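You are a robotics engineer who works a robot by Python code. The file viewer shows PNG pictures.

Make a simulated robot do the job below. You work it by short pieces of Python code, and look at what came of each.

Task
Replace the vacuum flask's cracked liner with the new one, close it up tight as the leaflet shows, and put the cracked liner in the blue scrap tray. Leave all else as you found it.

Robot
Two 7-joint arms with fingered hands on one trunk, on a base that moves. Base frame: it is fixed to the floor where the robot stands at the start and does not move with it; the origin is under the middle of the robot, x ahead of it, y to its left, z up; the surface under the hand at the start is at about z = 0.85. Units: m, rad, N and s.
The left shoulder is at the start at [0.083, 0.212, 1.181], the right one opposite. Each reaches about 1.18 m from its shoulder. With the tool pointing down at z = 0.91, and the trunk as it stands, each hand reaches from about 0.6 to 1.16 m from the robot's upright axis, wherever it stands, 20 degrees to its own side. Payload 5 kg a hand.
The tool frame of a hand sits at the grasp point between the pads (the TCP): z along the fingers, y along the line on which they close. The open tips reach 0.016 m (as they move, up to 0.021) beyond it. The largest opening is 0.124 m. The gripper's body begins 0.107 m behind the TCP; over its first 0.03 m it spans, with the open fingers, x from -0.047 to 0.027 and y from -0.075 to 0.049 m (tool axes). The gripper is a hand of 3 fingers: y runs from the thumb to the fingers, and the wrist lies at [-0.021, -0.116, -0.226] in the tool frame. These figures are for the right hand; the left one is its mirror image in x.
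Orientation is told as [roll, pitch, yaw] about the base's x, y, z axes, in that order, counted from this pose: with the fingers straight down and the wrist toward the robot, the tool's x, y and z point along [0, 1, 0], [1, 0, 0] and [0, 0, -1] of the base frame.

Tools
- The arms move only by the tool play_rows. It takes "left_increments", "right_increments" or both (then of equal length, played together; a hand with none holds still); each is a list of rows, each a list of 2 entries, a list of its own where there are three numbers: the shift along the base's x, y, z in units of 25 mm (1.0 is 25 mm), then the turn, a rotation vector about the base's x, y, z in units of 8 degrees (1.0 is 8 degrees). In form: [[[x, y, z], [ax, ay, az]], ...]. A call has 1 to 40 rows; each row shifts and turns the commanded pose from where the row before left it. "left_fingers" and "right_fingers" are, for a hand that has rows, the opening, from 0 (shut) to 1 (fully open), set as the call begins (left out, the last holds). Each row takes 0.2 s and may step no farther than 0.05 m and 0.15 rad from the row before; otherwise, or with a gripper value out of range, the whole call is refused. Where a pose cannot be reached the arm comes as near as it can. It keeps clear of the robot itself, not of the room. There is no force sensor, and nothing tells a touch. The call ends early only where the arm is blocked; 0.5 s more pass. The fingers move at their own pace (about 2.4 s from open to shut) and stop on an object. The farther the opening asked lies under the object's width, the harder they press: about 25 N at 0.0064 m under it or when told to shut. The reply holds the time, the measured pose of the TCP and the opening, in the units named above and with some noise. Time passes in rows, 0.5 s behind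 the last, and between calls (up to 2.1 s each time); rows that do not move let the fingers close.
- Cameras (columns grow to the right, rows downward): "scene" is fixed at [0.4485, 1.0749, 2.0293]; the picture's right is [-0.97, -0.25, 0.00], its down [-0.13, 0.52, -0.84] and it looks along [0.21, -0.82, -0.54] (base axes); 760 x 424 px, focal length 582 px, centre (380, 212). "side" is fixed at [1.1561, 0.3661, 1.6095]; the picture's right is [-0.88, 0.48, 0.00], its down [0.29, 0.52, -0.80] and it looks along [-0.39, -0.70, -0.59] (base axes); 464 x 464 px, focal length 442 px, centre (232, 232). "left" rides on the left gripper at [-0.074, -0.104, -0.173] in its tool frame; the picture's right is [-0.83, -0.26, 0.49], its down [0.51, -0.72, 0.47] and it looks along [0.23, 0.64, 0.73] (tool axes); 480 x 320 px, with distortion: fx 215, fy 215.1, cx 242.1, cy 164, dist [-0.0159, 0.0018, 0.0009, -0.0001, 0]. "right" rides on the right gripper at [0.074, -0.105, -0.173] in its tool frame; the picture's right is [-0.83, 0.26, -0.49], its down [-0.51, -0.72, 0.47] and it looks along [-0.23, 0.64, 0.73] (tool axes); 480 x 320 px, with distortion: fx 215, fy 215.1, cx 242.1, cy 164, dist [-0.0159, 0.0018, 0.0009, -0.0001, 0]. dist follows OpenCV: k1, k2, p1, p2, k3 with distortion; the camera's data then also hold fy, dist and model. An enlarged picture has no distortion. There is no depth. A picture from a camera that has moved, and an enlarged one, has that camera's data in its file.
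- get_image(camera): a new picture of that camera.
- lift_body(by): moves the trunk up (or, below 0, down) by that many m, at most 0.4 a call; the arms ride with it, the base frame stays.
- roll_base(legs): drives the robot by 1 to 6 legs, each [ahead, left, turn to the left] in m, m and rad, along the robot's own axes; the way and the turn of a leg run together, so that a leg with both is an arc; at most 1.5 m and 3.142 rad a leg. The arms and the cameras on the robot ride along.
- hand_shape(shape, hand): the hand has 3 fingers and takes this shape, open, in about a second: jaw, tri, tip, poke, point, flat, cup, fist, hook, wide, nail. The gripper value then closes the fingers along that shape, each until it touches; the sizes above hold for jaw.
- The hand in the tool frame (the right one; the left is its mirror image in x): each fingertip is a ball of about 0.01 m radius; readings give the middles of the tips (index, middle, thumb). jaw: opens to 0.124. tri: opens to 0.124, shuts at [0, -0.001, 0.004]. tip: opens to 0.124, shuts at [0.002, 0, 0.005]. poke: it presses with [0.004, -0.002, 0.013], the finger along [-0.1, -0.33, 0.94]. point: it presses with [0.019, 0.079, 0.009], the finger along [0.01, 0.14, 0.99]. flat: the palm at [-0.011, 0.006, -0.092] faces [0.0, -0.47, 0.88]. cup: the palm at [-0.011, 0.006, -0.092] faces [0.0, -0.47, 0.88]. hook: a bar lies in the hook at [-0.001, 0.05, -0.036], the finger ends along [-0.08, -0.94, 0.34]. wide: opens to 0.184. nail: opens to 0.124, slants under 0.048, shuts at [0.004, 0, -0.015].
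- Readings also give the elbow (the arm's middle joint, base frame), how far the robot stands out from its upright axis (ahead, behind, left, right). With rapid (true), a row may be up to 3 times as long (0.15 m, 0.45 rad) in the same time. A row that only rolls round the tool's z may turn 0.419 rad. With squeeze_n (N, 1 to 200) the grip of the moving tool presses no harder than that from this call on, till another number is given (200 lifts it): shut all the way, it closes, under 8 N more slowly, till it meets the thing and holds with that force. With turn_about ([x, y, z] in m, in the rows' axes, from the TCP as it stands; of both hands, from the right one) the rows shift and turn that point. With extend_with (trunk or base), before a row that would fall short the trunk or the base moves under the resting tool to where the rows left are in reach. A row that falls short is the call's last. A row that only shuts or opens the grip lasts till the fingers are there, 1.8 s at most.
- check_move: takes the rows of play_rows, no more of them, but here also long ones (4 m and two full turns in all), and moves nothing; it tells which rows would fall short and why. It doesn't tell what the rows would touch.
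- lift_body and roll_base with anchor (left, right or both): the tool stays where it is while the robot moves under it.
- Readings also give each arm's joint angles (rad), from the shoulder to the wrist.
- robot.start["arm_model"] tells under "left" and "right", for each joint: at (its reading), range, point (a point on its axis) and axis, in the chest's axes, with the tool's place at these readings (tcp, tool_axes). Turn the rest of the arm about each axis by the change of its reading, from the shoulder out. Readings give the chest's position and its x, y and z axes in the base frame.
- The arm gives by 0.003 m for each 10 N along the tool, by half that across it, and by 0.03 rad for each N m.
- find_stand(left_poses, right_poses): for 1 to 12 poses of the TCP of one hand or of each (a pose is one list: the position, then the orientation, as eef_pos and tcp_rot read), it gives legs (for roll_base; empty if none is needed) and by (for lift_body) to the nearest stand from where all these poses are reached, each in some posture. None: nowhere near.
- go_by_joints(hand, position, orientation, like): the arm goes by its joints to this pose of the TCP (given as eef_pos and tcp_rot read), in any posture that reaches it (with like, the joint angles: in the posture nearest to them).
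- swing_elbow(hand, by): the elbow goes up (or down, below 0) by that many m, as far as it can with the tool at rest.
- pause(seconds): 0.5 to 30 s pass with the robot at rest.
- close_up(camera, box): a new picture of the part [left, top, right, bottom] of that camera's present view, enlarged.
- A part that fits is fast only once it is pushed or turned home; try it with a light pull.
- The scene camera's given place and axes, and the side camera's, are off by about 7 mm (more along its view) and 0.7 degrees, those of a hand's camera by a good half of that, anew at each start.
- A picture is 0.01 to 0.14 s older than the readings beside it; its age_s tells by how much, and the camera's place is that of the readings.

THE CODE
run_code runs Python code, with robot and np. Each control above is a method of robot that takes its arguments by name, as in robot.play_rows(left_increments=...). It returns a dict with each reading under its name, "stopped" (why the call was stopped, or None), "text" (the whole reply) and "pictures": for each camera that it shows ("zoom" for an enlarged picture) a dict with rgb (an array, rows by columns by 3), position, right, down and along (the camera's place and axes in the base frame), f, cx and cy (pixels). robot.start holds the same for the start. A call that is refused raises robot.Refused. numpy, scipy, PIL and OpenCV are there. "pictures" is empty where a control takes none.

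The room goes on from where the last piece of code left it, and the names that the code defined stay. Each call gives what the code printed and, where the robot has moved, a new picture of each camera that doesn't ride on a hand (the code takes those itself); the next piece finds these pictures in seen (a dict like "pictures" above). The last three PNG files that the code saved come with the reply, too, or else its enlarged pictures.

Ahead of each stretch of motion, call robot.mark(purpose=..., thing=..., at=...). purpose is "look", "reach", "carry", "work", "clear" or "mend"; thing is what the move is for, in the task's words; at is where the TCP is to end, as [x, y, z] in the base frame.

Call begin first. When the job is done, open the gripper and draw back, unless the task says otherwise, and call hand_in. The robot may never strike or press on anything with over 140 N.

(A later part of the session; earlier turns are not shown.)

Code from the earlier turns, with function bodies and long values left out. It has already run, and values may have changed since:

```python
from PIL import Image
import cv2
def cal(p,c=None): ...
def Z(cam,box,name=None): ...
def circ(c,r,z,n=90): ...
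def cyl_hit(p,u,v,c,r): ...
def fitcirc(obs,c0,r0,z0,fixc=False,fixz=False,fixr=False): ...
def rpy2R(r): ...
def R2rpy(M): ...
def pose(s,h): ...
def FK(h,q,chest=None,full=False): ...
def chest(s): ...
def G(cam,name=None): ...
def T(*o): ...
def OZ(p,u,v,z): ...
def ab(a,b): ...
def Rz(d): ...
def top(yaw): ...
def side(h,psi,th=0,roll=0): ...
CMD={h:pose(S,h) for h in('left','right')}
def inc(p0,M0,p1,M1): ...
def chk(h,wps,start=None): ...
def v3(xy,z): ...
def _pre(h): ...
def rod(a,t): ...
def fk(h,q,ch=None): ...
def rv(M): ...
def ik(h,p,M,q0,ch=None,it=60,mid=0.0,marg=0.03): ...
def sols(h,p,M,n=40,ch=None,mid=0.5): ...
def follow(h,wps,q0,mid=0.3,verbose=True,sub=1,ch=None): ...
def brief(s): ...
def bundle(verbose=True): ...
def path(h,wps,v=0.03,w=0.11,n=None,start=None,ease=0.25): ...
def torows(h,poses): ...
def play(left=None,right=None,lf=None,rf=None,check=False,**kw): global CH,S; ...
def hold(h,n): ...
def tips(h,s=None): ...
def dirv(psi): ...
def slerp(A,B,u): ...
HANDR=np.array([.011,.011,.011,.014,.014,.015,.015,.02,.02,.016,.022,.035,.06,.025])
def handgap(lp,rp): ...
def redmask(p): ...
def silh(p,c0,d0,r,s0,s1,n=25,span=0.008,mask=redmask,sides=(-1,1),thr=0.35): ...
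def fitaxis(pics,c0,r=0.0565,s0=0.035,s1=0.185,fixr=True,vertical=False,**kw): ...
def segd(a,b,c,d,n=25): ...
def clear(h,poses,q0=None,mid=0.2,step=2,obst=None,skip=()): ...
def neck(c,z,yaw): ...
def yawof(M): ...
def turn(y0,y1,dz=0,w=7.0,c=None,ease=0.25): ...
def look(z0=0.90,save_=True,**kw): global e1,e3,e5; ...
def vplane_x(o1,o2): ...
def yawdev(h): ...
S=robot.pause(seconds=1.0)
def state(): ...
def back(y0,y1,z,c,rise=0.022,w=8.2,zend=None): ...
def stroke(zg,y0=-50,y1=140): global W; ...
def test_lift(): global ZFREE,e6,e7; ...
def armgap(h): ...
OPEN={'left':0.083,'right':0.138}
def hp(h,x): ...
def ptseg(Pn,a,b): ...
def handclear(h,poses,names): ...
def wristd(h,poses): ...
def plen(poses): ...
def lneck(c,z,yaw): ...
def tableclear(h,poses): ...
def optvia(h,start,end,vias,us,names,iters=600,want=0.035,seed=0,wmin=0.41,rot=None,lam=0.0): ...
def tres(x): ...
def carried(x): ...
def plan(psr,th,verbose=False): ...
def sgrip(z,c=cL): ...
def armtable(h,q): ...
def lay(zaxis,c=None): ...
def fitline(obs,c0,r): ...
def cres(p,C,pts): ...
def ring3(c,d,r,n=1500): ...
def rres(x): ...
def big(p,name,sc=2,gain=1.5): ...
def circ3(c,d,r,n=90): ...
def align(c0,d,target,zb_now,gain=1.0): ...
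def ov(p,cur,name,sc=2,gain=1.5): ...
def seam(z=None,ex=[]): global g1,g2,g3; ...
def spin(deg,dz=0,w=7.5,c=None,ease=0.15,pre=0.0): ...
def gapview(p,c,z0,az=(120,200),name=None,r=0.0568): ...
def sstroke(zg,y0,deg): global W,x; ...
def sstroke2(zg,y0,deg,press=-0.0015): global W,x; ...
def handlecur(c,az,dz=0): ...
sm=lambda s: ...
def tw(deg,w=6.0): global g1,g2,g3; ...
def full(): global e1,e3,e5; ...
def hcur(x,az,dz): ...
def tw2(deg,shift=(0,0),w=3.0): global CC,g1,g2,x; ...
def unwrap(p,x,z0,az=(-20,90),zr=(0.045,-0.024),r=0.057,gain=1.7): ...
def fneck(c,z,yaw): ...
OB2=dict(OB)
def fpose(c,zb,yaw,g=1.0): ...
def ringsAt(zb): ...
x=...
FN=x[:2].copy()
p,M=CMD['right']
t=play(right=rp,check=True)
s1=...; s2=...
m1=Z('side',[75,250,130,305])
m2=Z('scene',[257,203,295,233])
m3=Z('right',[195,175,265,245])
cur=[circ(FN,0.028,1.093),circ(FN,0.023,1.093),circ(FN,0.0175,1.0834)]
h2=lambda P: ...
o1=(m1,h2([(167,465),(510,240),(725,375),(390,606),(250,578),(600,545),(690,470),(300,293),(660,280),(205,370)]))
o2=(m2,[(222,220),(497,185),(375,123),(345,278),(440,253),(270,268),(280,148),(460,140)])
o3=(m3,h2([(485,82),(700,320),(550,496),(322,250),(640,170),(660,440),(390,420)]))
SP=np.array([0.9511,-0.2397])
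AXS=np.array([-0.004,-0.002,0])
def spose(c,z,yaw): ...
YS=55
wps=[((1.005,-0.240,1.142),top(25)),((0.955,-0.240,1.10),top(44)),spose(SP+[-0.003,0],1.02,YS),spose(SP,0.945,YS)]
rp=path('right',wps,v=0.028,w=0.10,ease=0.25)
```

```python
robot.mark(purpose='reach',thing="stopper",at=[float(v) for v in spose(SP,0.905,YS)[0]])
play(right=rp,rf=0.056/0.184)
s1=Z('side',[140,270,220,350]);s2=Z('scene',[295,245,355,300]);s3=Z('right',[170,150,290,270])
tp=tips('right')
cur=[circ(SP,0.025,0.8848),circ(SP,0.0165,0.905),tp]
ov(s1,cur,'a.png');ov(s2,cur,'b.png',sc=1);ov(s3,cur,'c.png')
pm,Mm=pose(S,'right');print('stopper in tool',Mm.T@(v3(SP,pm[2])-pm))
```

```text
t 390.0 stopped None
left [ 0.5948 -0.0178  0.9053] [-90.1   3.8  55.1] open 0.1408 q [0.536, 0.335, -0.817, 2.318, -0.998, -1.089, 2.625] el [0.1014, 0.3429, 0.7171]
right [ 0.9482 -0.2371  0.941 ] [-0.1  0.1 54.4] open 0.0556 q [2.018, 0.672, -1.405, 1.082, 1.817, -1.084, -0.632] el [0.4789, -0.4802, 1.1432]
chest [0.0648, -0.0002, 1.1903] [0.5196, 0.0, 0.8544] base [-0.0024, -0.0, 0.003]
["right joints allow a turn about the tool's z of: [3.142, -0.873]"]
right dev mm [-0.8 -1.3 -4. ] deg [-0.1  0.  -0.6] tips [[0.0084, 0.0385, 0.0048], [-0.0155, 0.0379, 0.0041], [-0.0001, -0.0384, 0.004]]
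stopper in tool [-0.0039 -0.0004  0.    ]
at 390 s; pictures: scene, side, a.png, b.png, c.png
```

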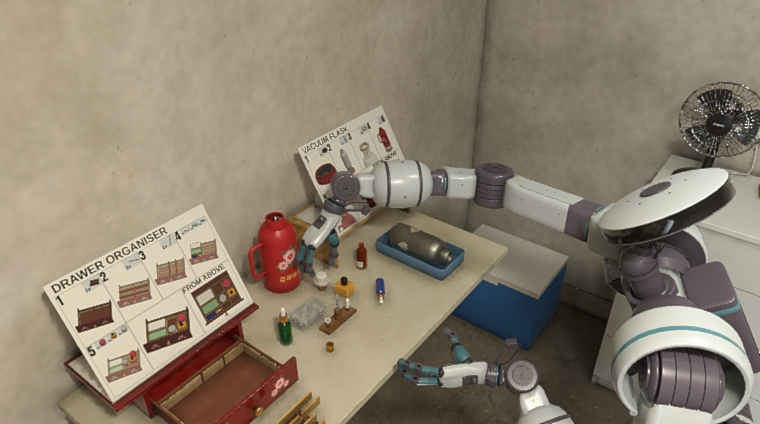

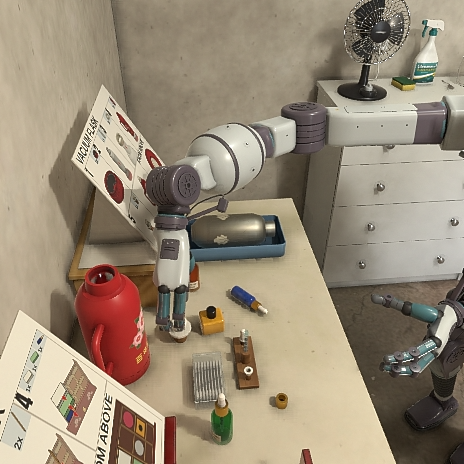

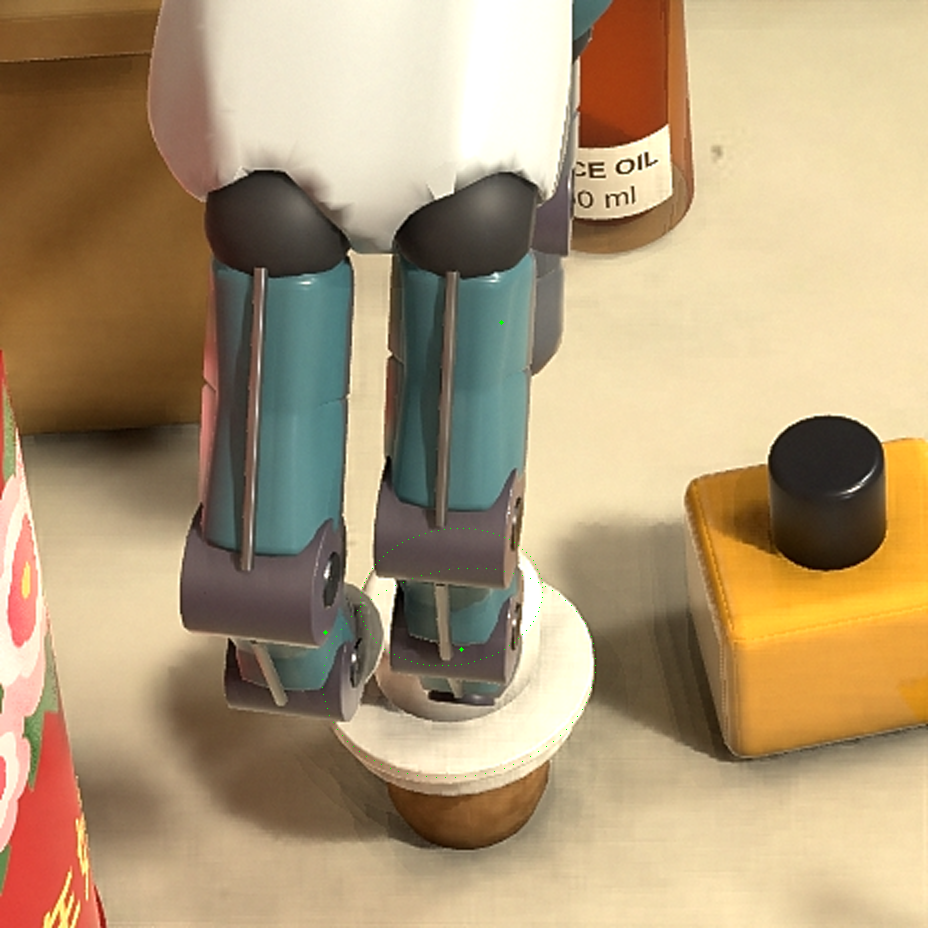

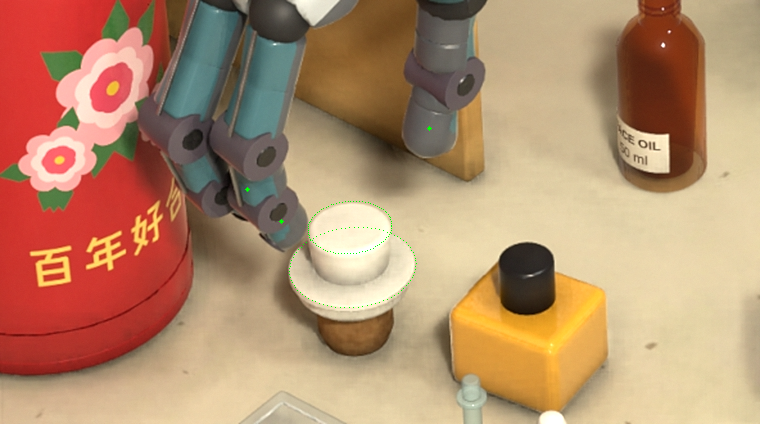

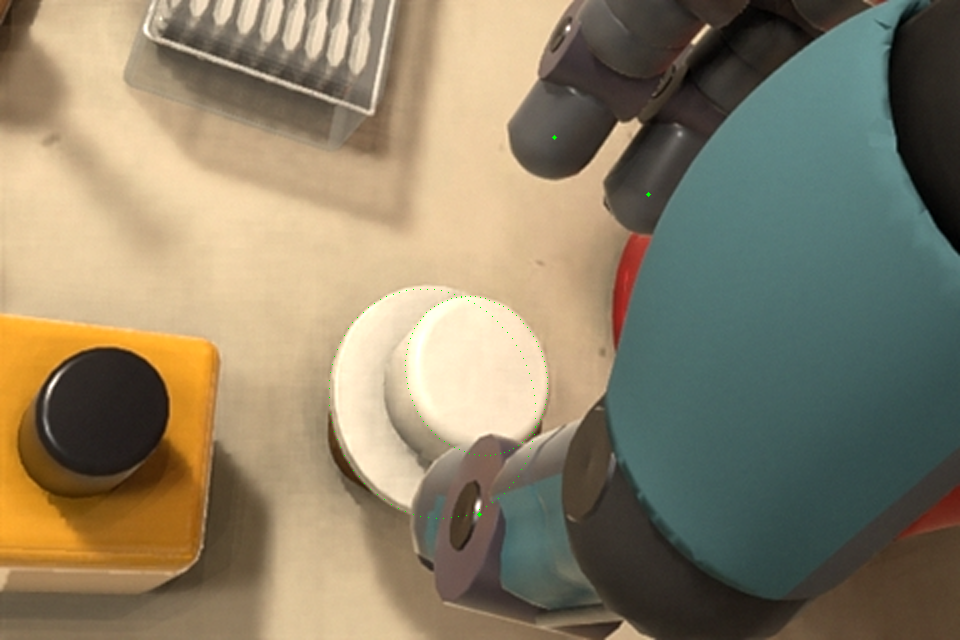

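```python
g=spose(SP+[0.0003,0.0005],0.9055,YS)
play(right=path('right',[g],n=5,ease=0.35))
play(right=hold('right',1),rf=0.0);state()
s1=Z('side',[140,280,220,360]);s2=Z('scene',[295,250,355,305]);s3=Z('right',[180,150,300,270])
cur=[circ(SP,0.025,0.8848),circ(SP,0.0165,0.905),tips('right')]
ov(s1,cur,'a.png',sc=1,gain=1.2);ov(s2,cur,'b.png',sc=1,gain=1.2);ov(s3,cur,'c.png',gain=1.2)
```

```text
t 391.2 stopped None
left [ 0.595  -0.0178  0.9053] [-90.1   3.8  55.1] open 0.1408 q [0.541, 0.332, -0.815, 2.323, -0.993, -1.094, 2.616] el [0.1037, 0.3436, 0.7174]
right [ 0.9494 -0.2365  0.9015] [-0.1  0.1 54.4] open 0.0556 q [1.99, 0.665, -1.428, 1.068, 1.826, -1.04, -0.656] el [0.4776, -0.4764, 1.1301]
chest [0.0649, 0.0012, 1.1871] [0.5224, 0.0, 0.8527] base [-0.0024, -0.0, 0.003]
["right joints allow a turn about the tool's z of: [3.142, -0.698]"]
right dev mm [ 0.1 -1.2 -4. ] deg [-0.1  0.  -0.6] tips [[0.0084, 0.0385, 0.0048], [-0.0155, 0.0379, 0.0041], [-0.0001, -0.0384, 0.004]]
t 392.9 stopped None
left [ 0.5948 -0.0177  0.9052] [-90.1   3.8  55.1] open 0.1408 q [0.539, 0.333, -0.815, 2.323, -0.993, -1.093, 2.616] el [0.1024, 0.3426, 0.7147]
right [ 0.9492 -0.2362  0.9011] [-0.1  0.  54.4] open 0.0296 q [1.988, 0.665, -1.426, 1.07, 1.826, -1.038, -0.658] el [0.4791, -0.4822, 1.1299]
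chest [0.0647, 0.0013, 1.1871] [0.5222, 0.0001, 0.8528] base [-0.0024, -0.0, 0.003]
["right joints allow a turn about the tool's z of: [3.142, -0.698]"]
right dev mm [-0.1 -0.9 -4.4] deg [-0.  -0.  -0.6] tips [[0.0077, 0.0198, 0.0051], [-0.0157, 0.0245, 0.0038], [0.0007, -0.0273, 0.0039]]
dev 0.12 -0.57 L [[-0.0086, 0.0797, -0.0008], [0.0147, 0.0788, 0.0012], [0.0009, -0.0806, -0.0028]] R [[0.0077, 0.0198, 0.0051], [-0.0157, 0.0245, 0.0038], [0.0007, -0.0273, 0.0039]]
at 393 s; pictures: scene, side, a.png, b.png, c.png
```

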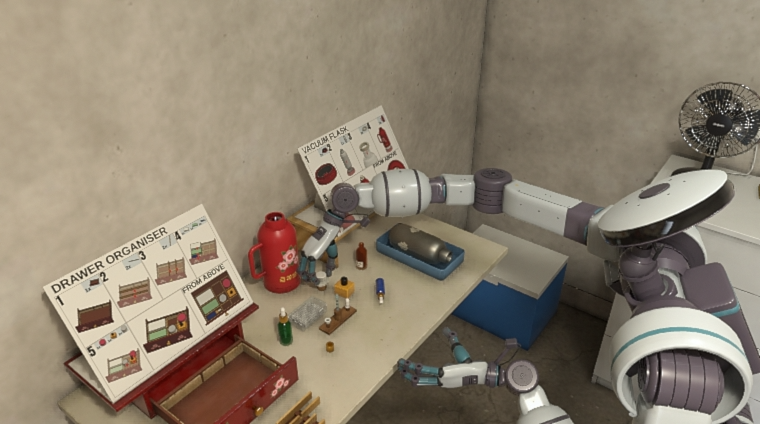

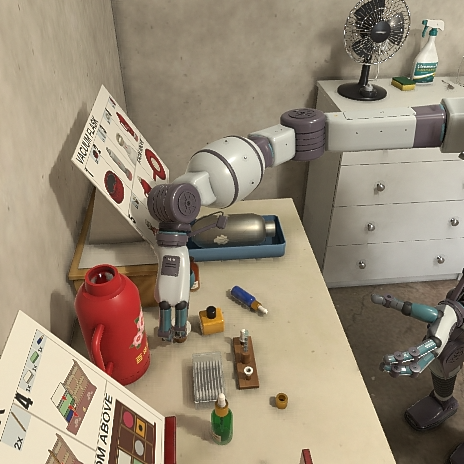

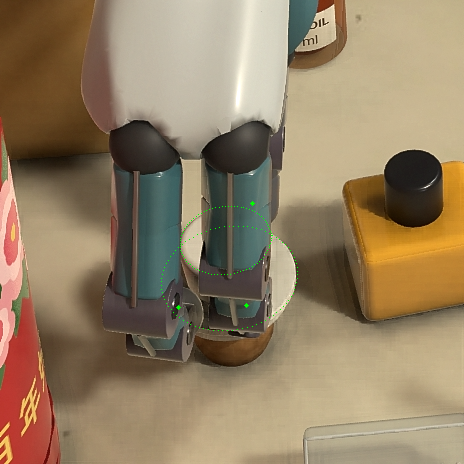

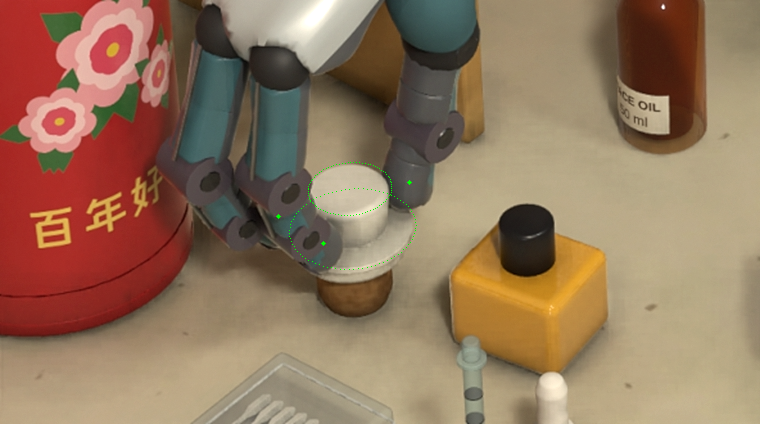

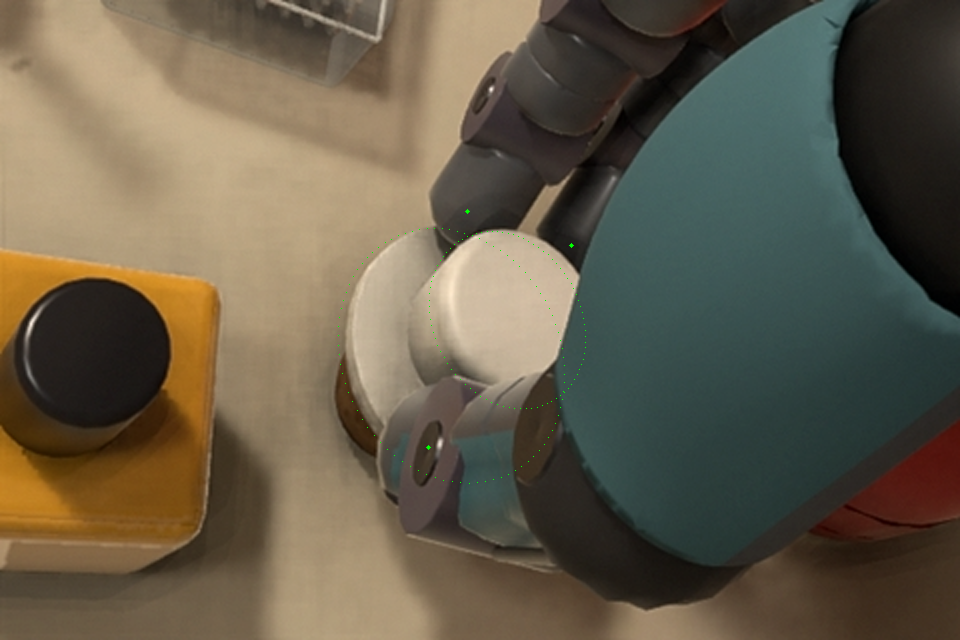

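```python
MO=np.array([1.0822,-0.2408]);AXS=np.array([-0.0048,-0.001,0]);YI=3
p,M=CMD['right']
wps=[(v3(p+[-0.002,0,0],1.00),M),(v3(p+[0.002,-0.002,0],1.10),top(46)),((0.985,-0.239,1.165),top(28)),((1.045,-0.238,1.178),top(11)),spose(MO,1.163,YI)]
rp=path('right',wps,v=0.03,w=0.10,ease=0.22)
OPEN['right']=0.03;clear('right',rp,obst=OB2,step=1)
for q,Mq in rp:
    c=q+Mq@AXS;print(np.round(c,3),round(yawof(Mq)),'cork end %.3f'%(q[2]-0.0565),'r %.3f'%np.linalg.norm(c[:2]-MO))
t=play(right=rp,check=True)
print(chk('right',[rp[8],rp[12],rp[-1],spose(MO,1.105,YI)]))
if 'every row is in reach' in t:
    robot.mark(purpose='carry',thing="stopper, into the flask's mouth",at=[float(v) for v in spose(MO,1.115,YI)[0]])
    play(right=rp);state()
    m1=Z('side',[55,215,135,295],'a.png');m2=Z('scene',[245,175,305,230],'b.png');m3=Z('right',[185,165,275,255],'c.png')
```

```text
{'leaf': (np.float64(0.043), 'arm', 0), 'bcap': (np.float64(0.027), 'hand', 0), 'flask': (np.float64(0.025), 'hand', 0)} maxerr 0.000 end q [ 2.28  0.26 -1.2   0.44  1.18 -1.24  0.11] el [ 0.55 -0.3   1.26]
[ 0.952 -0.239  0.909] 55 cork end 0.853 r 0.130
[ 0.952 -0.239  0.921] 55 cork end 0.864 r 0.130
[ 0.951 -0.239  0.939] 55 cork end 0.883 r 0.131
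[ 0.951 -0.239  0.966] 55 cork end 0.909 r 0.131
[ 0.951 -0.239  0.996] 55 cork end 0.939 r 0.132
[ 0.951 -0.239  1.027] 53 cork end 0.970 r 0.131
[ 0.952 -0.24   1.058] 50 cork end 1.002 r 0.131
[ 0.953 -0.241  1.087] 47 cork end 1.031 r 0.129
[ 0.956 -0.242  1.113] 43 cork end 1.056 r 0.126
[ 0.965 -0.243  1.138] 37 cork end 1.081 r 0.117
[ 0.978 -0.243  1.158] 32 cork end 1.101 r 0.105
[ 0.992 -0.244  1.168] 26 cork end 1.111 r 0.091
[ 1.009 -0.244  1.174] 20 cork end 1.117 r 0.073
[ 1.031 -0.243  1.177] 15 cork end 1.121 r 0.051
[ 1.051 -0.243  1.177] 9 cork end 1.121 r 0.031
[ 1.068 -0.242  1.171] 6 cork end 1.114 r 0.014
[ 1.079 -0.241  1.165] 4 cork end 1.108 r 0.004
[ 1.082 -0.241  1.163] 3 cork end 1.107 r 0.000
18 rows: every row is in reach
right fingertips at the last pose, as now bent (base frame): [[1.103, -0.227, 1.153], [1.109, -0.251, 1.154], [1.056, -0.237, 1.154]]
every row is in reach
right fingertips at the last pose, as now bent (base frame): [[1.103, -0.227, 1.095], [1.109, -0.251, 1.096], [1.056, -0.237, 1.096]]
t 397.0 stopped None
left [ 0.5948 -0.0182  0.9052] [-90.1   3.8  55.1] open 0.1408 q [0.538, 0.333, -0.817, 2.321, -0.995, -1.091, 2.62] el [0.1057, 0.3435, 0.7159]
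right [ 1.0826 -0.2377  1.1581] [0.  0.  2.8] open 0.0219 q [2.353, 0.291, -1.593, 0.489, 1.539, -1.15, 0.162] el [0.5394, -0.315, 1.2874]
chest [0.0654, -0.0015, 1.1878] [0.5211, -0.0003, 0.8535] base [-0.0024, -0.0, 0.003]
["right joints allow a turn about the tool's z of: [0.698, -0.175]"]
right dev mm [-0.3 -1.7 -4.9] deg [ 0.   0.  -0.2] tips [[0.0097, 0.0188, 0.0051], [-0.0143, 0.02, 0.005], [0.0002, -0.0233, 0.0042]]
dev 0.12 -0.25 L [[-0.0086, 0.0797, -0.0008], [0.0147, 0.0788, 0.0012], [0.0009, -0.0806, -0.0028]] R [[0.0097, 0.0188, 0.0051], [-0.0143, 0.02, 0.005], [0.0002, -0.0233, 0.0042]]
at 397 s; pictures: scene, side, a.png, b.png, c.png
```

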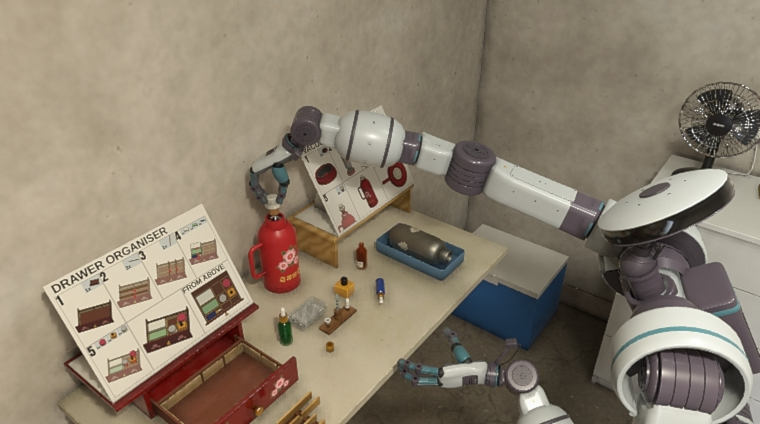

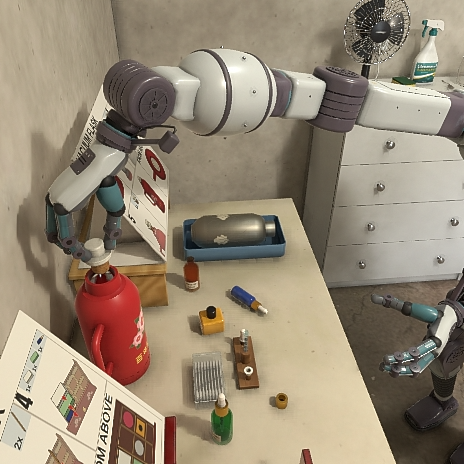

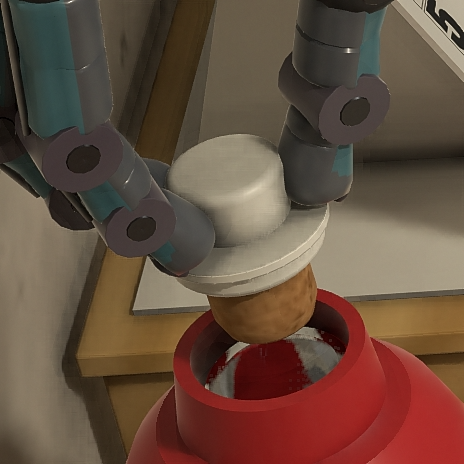

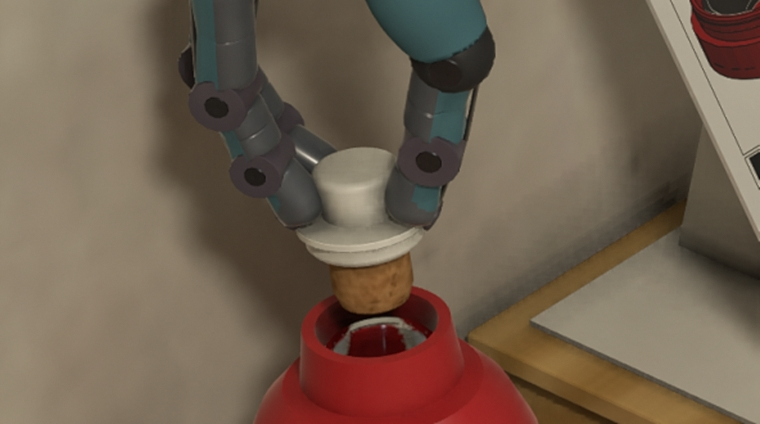

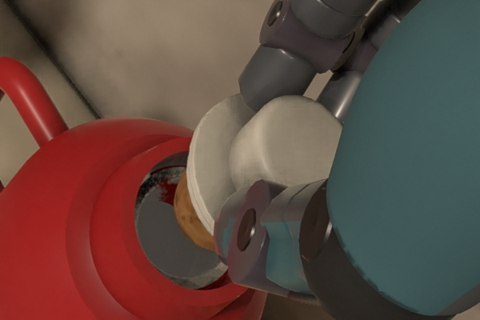

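```python
def stcur(c,zf,d=np.array([0,0,1.])):
    c=v3(c,zf);return [circ3(c,d,0.025),circ3(c+0.0202*d,d,0.0155),circ3(c-0.0353*d,d,0.0145),circ3(c-0.009*d,d,0.0225)]
cur=stcur(MO,1.1418)+[circ(MO,0.028,1.0935)]
ov(m1,cur,'a.png',gain=1.4);ov(m2,cur,'b.png',gain=1.4);ov(m3,cur,'c.png',gain=1.4)
```

```text
at 397 s; pictures: a.png, b.png, c.png
```

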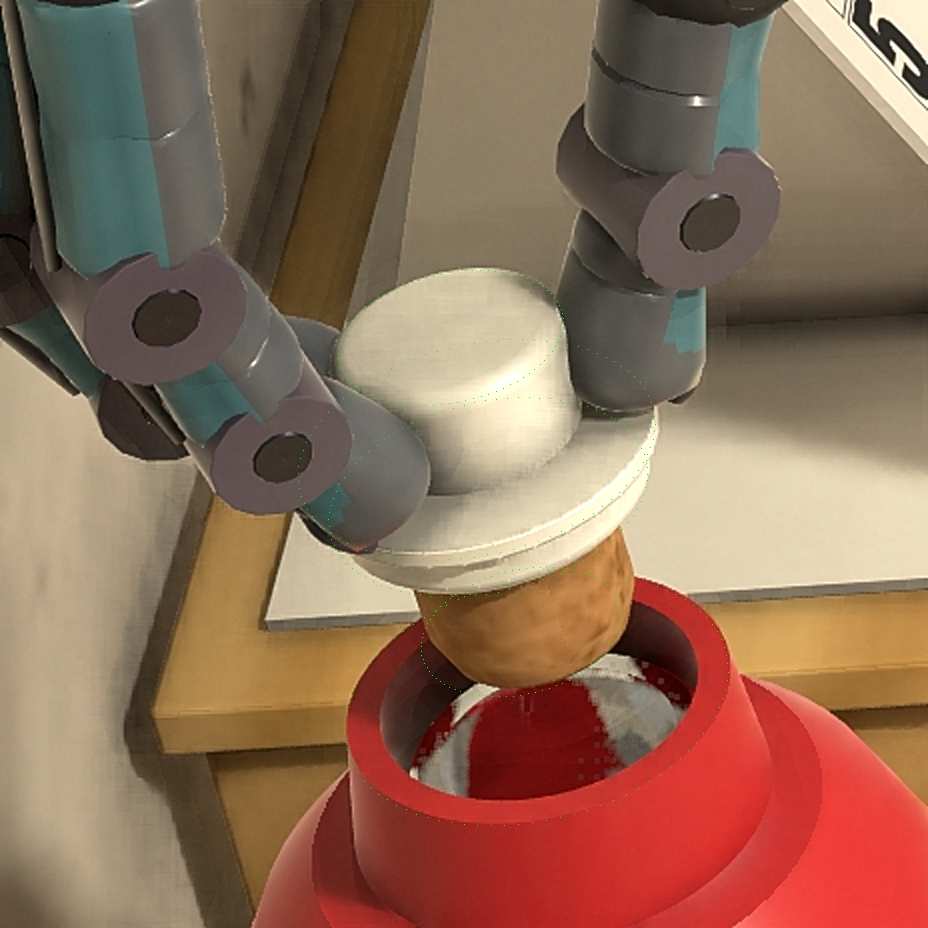

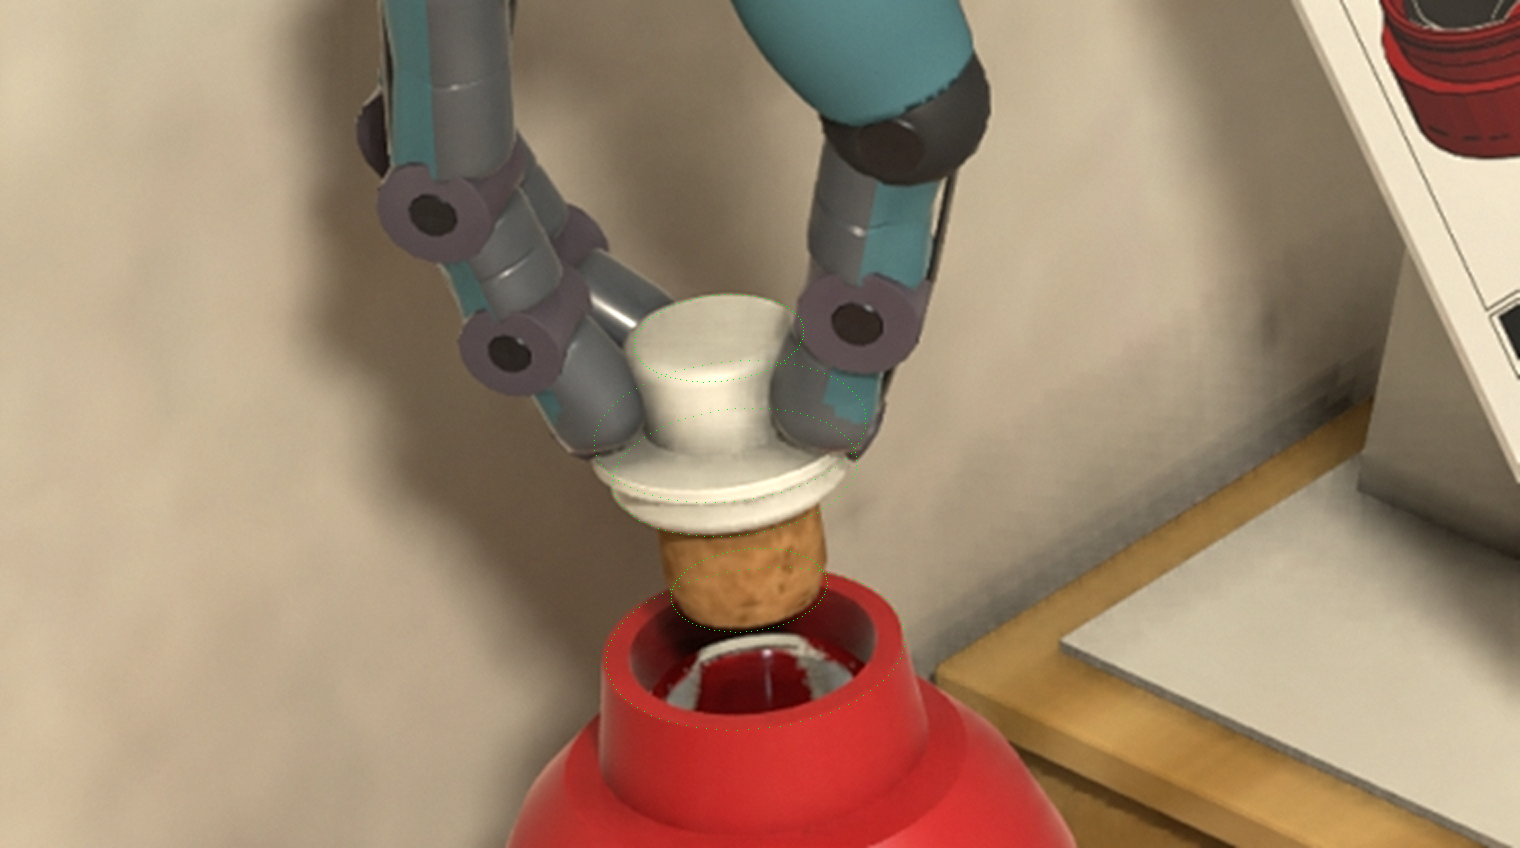

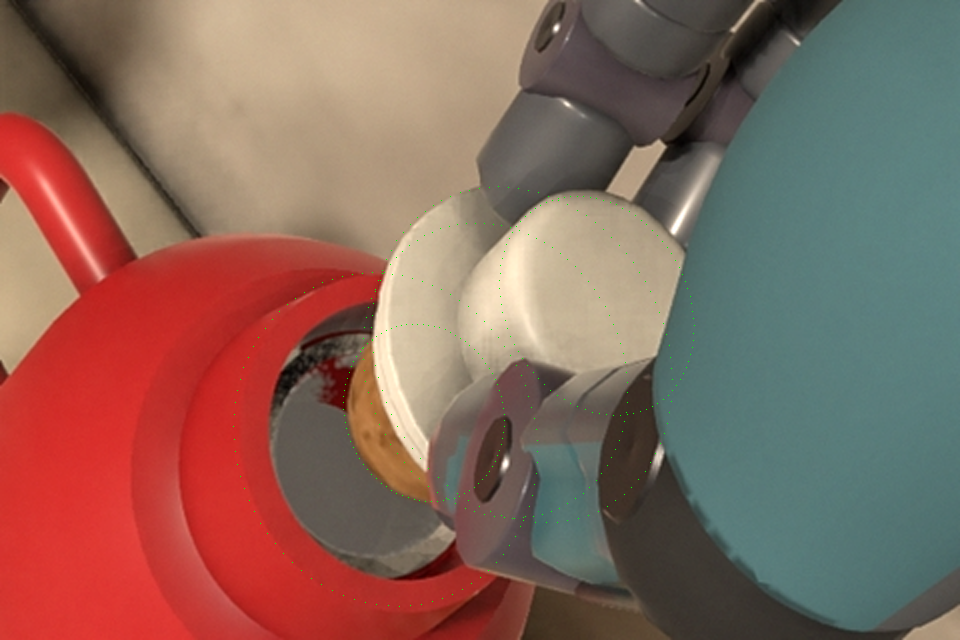

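```python
p,M=CMD['right'];q=p+[0.0002,0.0002,0]
rp=path('right',[(v3(q,1.128),M),(v3(q,1.1165),M)],n=11,ease=0.4)
play(right=rp);state()
m1=Z('side',[65,230,135,300]);m2=Z('scene',[247,190,303,235]);m3=Z('right',[185,165,275,255])
cur=stcur(MO,1.096)[:2]+[circ(MO,0.028,1.0935)]
ov(m1,cur,'a.png',gain=1.4);ov(m2,cur,'b.png',gain=1.4,sc=1);ov(m3,cur,'c.png',gain=1.4)
```

```text
t 399.7 stopped None
left [ 0.5947 -0.0176  0.9052] [-90.1   3.8  55.1] open 0.1408 q [0.538, 0.333, -0.817, 2.321, -0.995, -1.091, 2.621] el [0.1061, 0.3446, 0.7148]
right [ 1.0839 -0.2369  1.113 ] [ 0.1 -0.2  3. ] open 0.0223 q [2.304, 0.344, -1.592, 0.595, 1.496, -1.103, 0.227] el [0.5378, -0.3376, 1.2629]
chest [0.0658, 0.0002, 1.1883] [0.5209, 0.0002, 0.8536] base [-0.0024, -0.0, 0.003]
["right joints allow a turn about the tool's z of: [0.873, -0.349]"]
right dev mm [ 0.8 -1.1 -3.5] deg [ 0.1 -0.2 -0. ] tips [[0.0097, 0.0188, 0.0051], [-0.0166, 0.0201, 0.0041], [0.0013, -0.023, 0.0032]]
dev 0.12 -0.02 L [[-0.0086, 0.0797, -0.0008], [0.0147, 0.0788, 0.0012], [0.0009, -0.0806, -0.0028]] R [[0.0097, 0.0188, 0.0051], [-0.0166, 0.0201, 0.0041], [0.0013, -0.023, 0.0032]]
at 400 s; pictures: scene, side, a.png, b.png, c.png
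```

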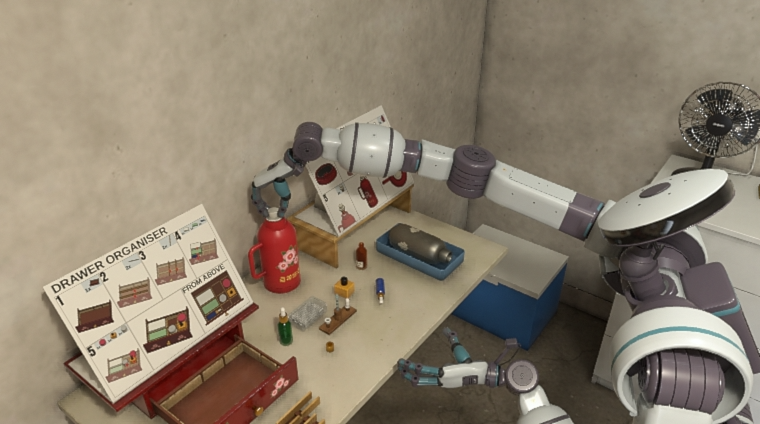

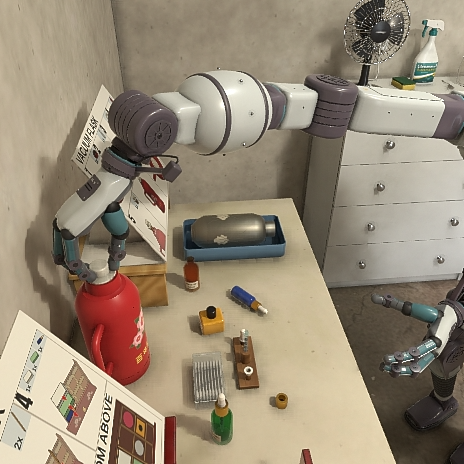

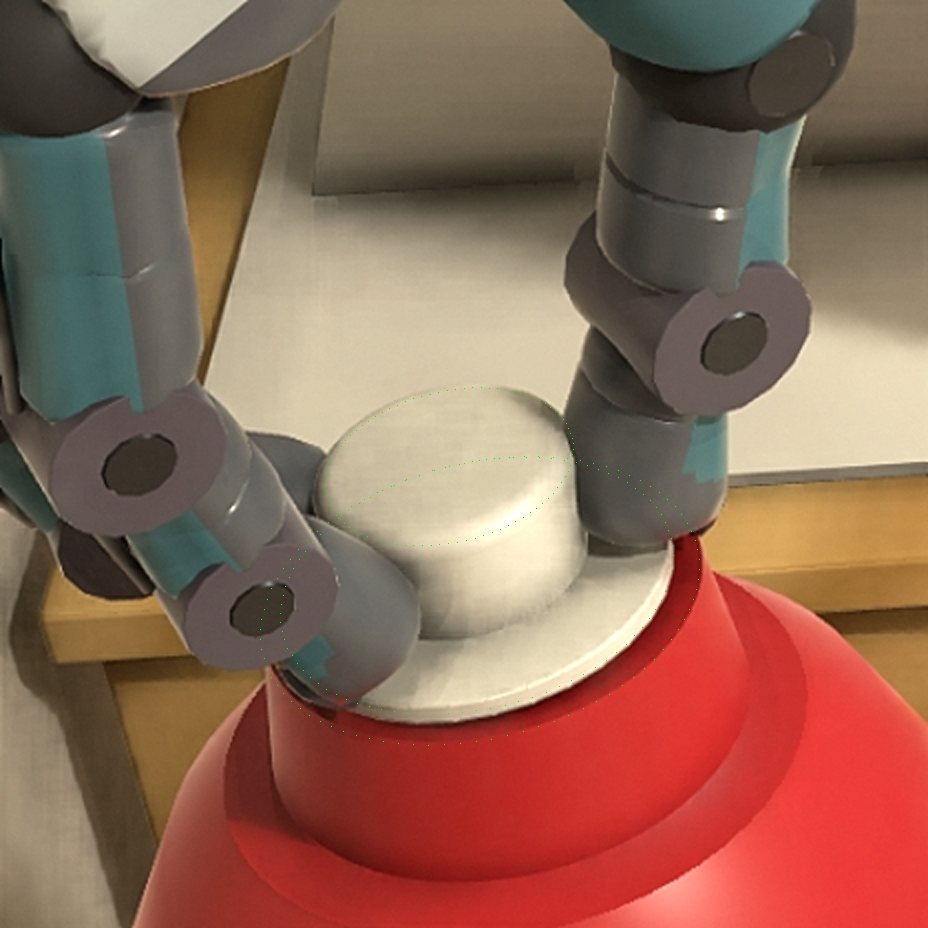

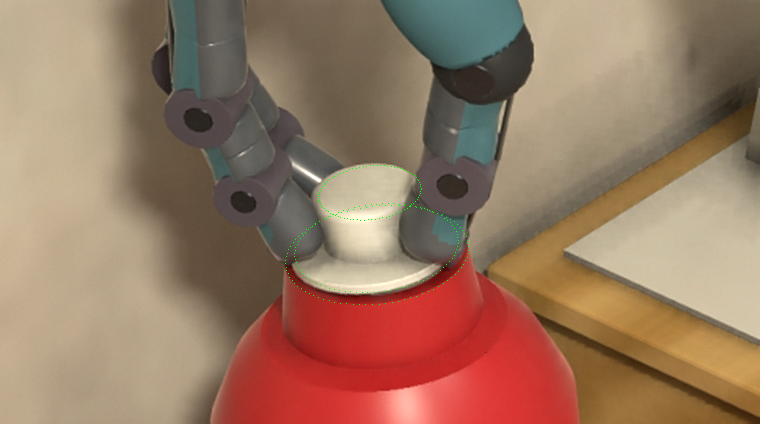

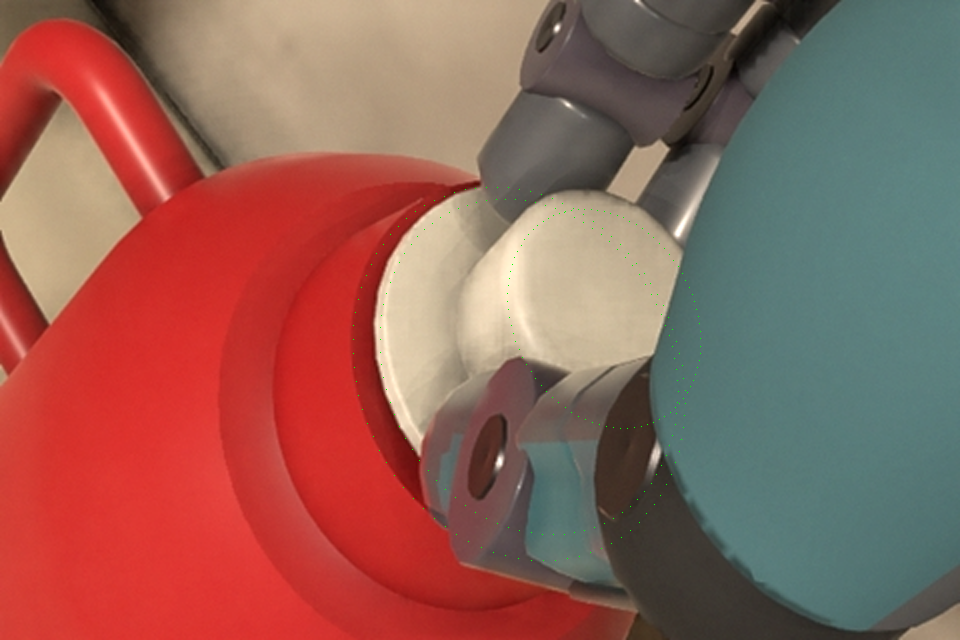

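```python
p,M=CMD['right']
robot.mark(purpose='work',thing="stopper, press it home",at=[float(p[0]),float(p[1]),1.111])
play(right=path('right',[(p+[-0.0003,0,-0.0055],M)],n=4,ease=0.3));state()
m1=Z('side',[65,230,135,300]);m2=Z('scene',[247,190,303,235]);m3=Z('right',[185,165,275,255])
ov(m1,cur,'a.png',gain=1.4);ov(m2,cur,'b.png',gain=1.4,sc=1);ov(m3,cur,'c.png',gain=1.4)
```

```text
t 400.7 stopped None
left [ 0.5938 -0.0187  0.9052] [-90.1   3.8  55.1] open 0.1408 q [0.538, 0.333, -0.817, 2.321, -0.995, -1.091, 2.621] el [0.1061, 0.3446, 0.7148]
right [ 1.0837 -0.236   1.1125] [-0.2 -0.7  2.9] open 0.0211 q [2.302, 0.353, -1.592, 0.614, 1.487, -1.094, 0.239] el [0.5358, -0.3449, 1.2626]
chest [0.065, -0.0002, 1.1882] [0.5202, 0.0001, 0.854] base [-0.0024, -0.0, 0.003]
["right joints allow a turn about the tool's z of: [0.873, -0.349]"]
right dev mm [ 0.9 -0.2  1.5] deg [-0.1 -0.8 -0.1] tips [[0.0097, 0.0188, 0.0051], [-0.0166, 0.0201, 0.0041], [0.0006, -0.0232, 0.0034]]
dev 0.12 -0.14 L [[-0.0086, 0.0797, -0.0008], [0.0147, 0.0788, 0.0012], [0.0009, -0.0806, -0.0028]] R [[0.0097, 0.0188, 0.0051], [-0.0166, 0.0201, 0.0041], [0.0006, -0.0232, 0.0034]]
at 401 s; pictures: scene, side, a.png, b.png, c.png
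```

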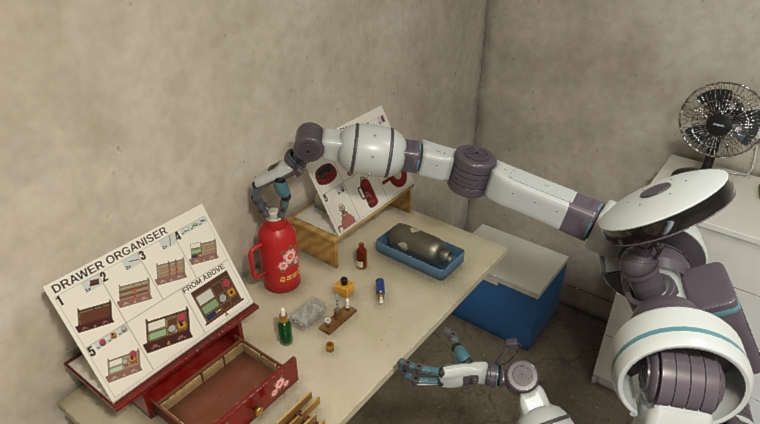

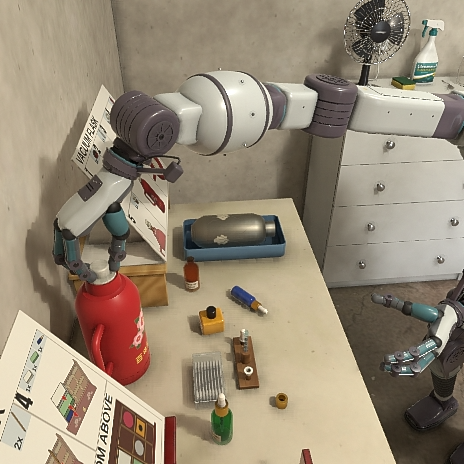

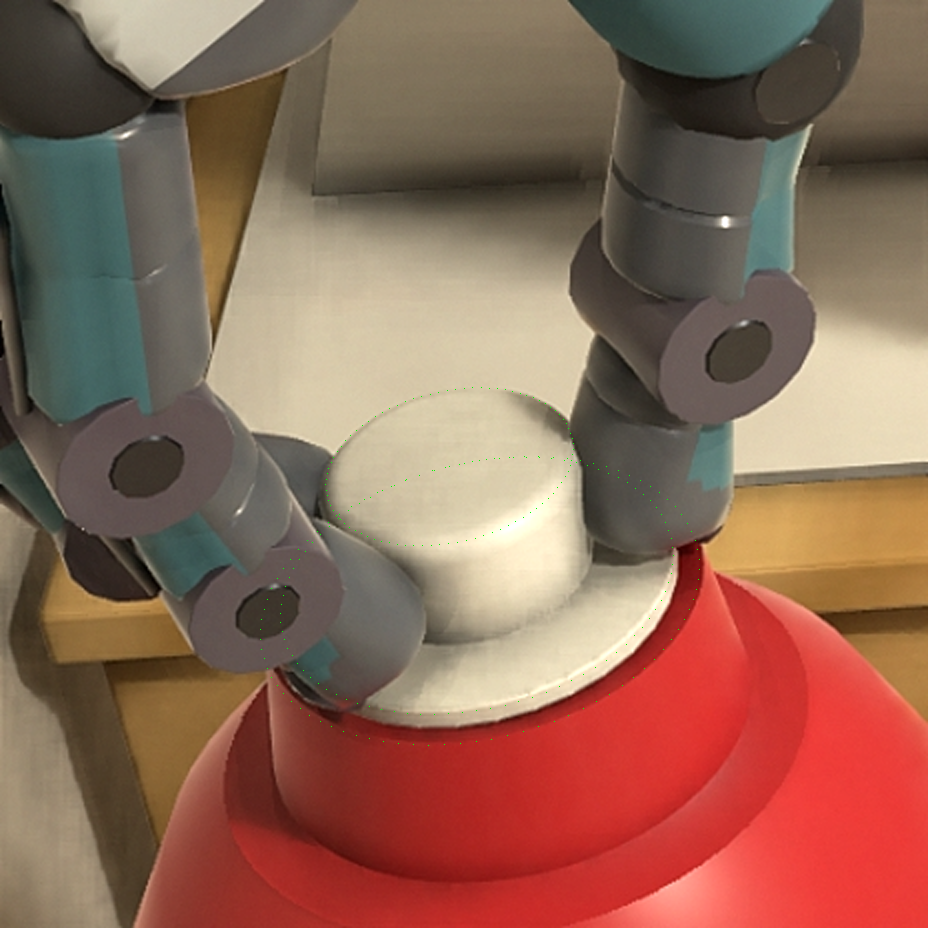

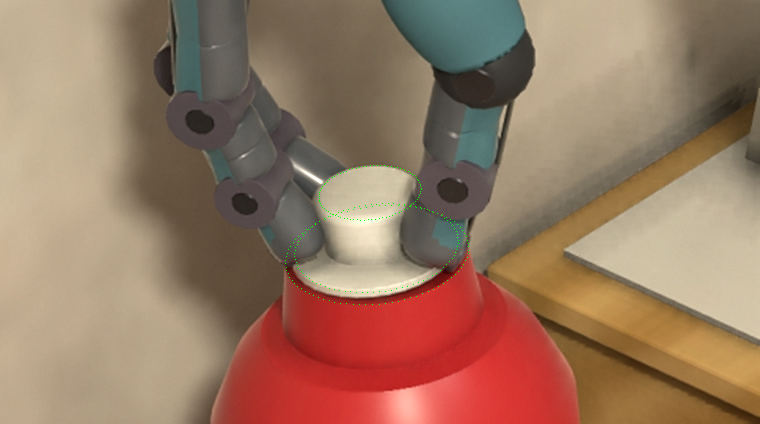

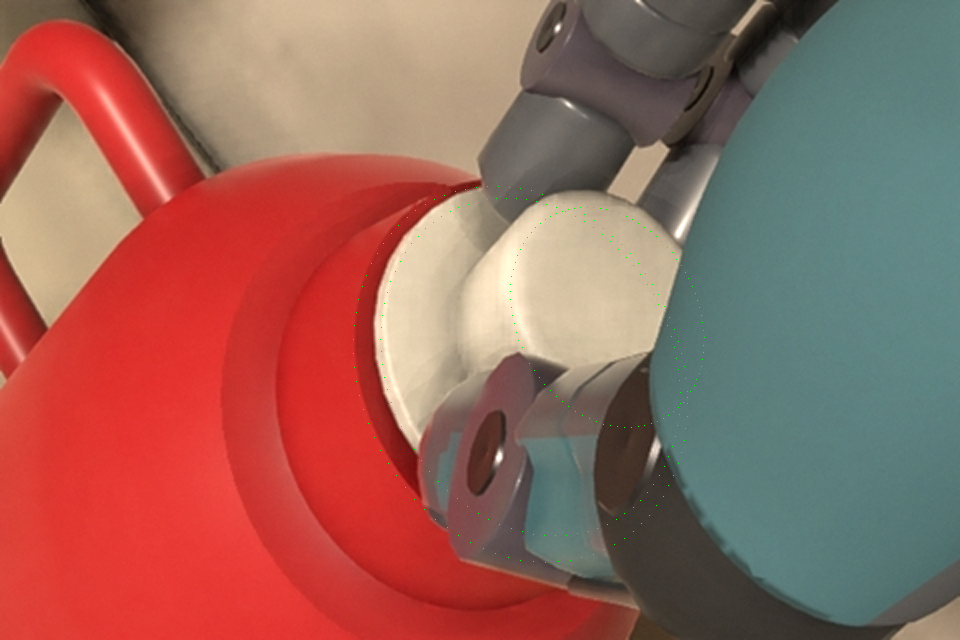

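```python
p,M=CMD['right'];mp=m1
robot.mark(purpose='work',thing="stopper, light pull to try it",at=[float(p[0]),float(p[1]),1.119])
play(right=path('right',[(v3(p,1.1192),M)],n=4,ease=0.3));state()
m1=Z('side',[65,230,135,300]);m2=Z('scene',[247,190,303,235])
crop=lambda e:np.clip(cv2.resize(np.asarray(e['rgb']).astype(np.uint8)[180:460,120:410],None,fx=2.5,fy=2.5,interpolation=cv2.INTER_CUBIC).astype(float)*1.4,0,255).astype(np.uint8)
Image.fromarray(np.hstack([crop(mp),crop(m1)])).save('a.png');ov(m2,cur,'b.png',gain=1.4,sc=1)
```

```text
t 402.0 stopped None
left [ 0.5952 -0.0194  0.9047] [-90.1   3.8  55.1] open 0.1408 q [0.538, 0.333, -0.817, 2.321, -0.995, -1.091, 2.62] el [0.1017, 0.3434, 0.7157]
right [ 1.0818 -0.235   1.1139] [ 0.1 -0.1  2.9] open 0.0216 q [2.304, 0.346, -1.585, 0.599, 1.491, -1.108, 0.23] el [0.5386, -0.3415, 1.2614]
chest [0.0658, 0.0007, 1.1875] [0.5211, 0.0, 0.8535] base [-0.0024, -0.0, 0.003]
["right joints allow a turn about the tool's z of: [0.873, -0.349]"]
right dev mm [-1.   0.8 -5.3] deg [ 0.1 -0.1 -0.1] tips [[0.0097, 0.0188, 0.0051], [-0.0145, 0.0204, 0.0038], [0.0006, -0.0232, 0.0034]]
dev 0.12 -0.14 L [[-0.0086, 0.0797, -0.0008], [0.0147, 0.0788, 0.0012], [0.0009, -0.0806, -0.0028]] R [[0.0097, 0.0188, 0.0051], [-0.0145, 0.0204, 0.0038], [0.0006, -0.0232, 0.0034]]
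at 402 s; pictures: scene, side, a.png, b.png
```

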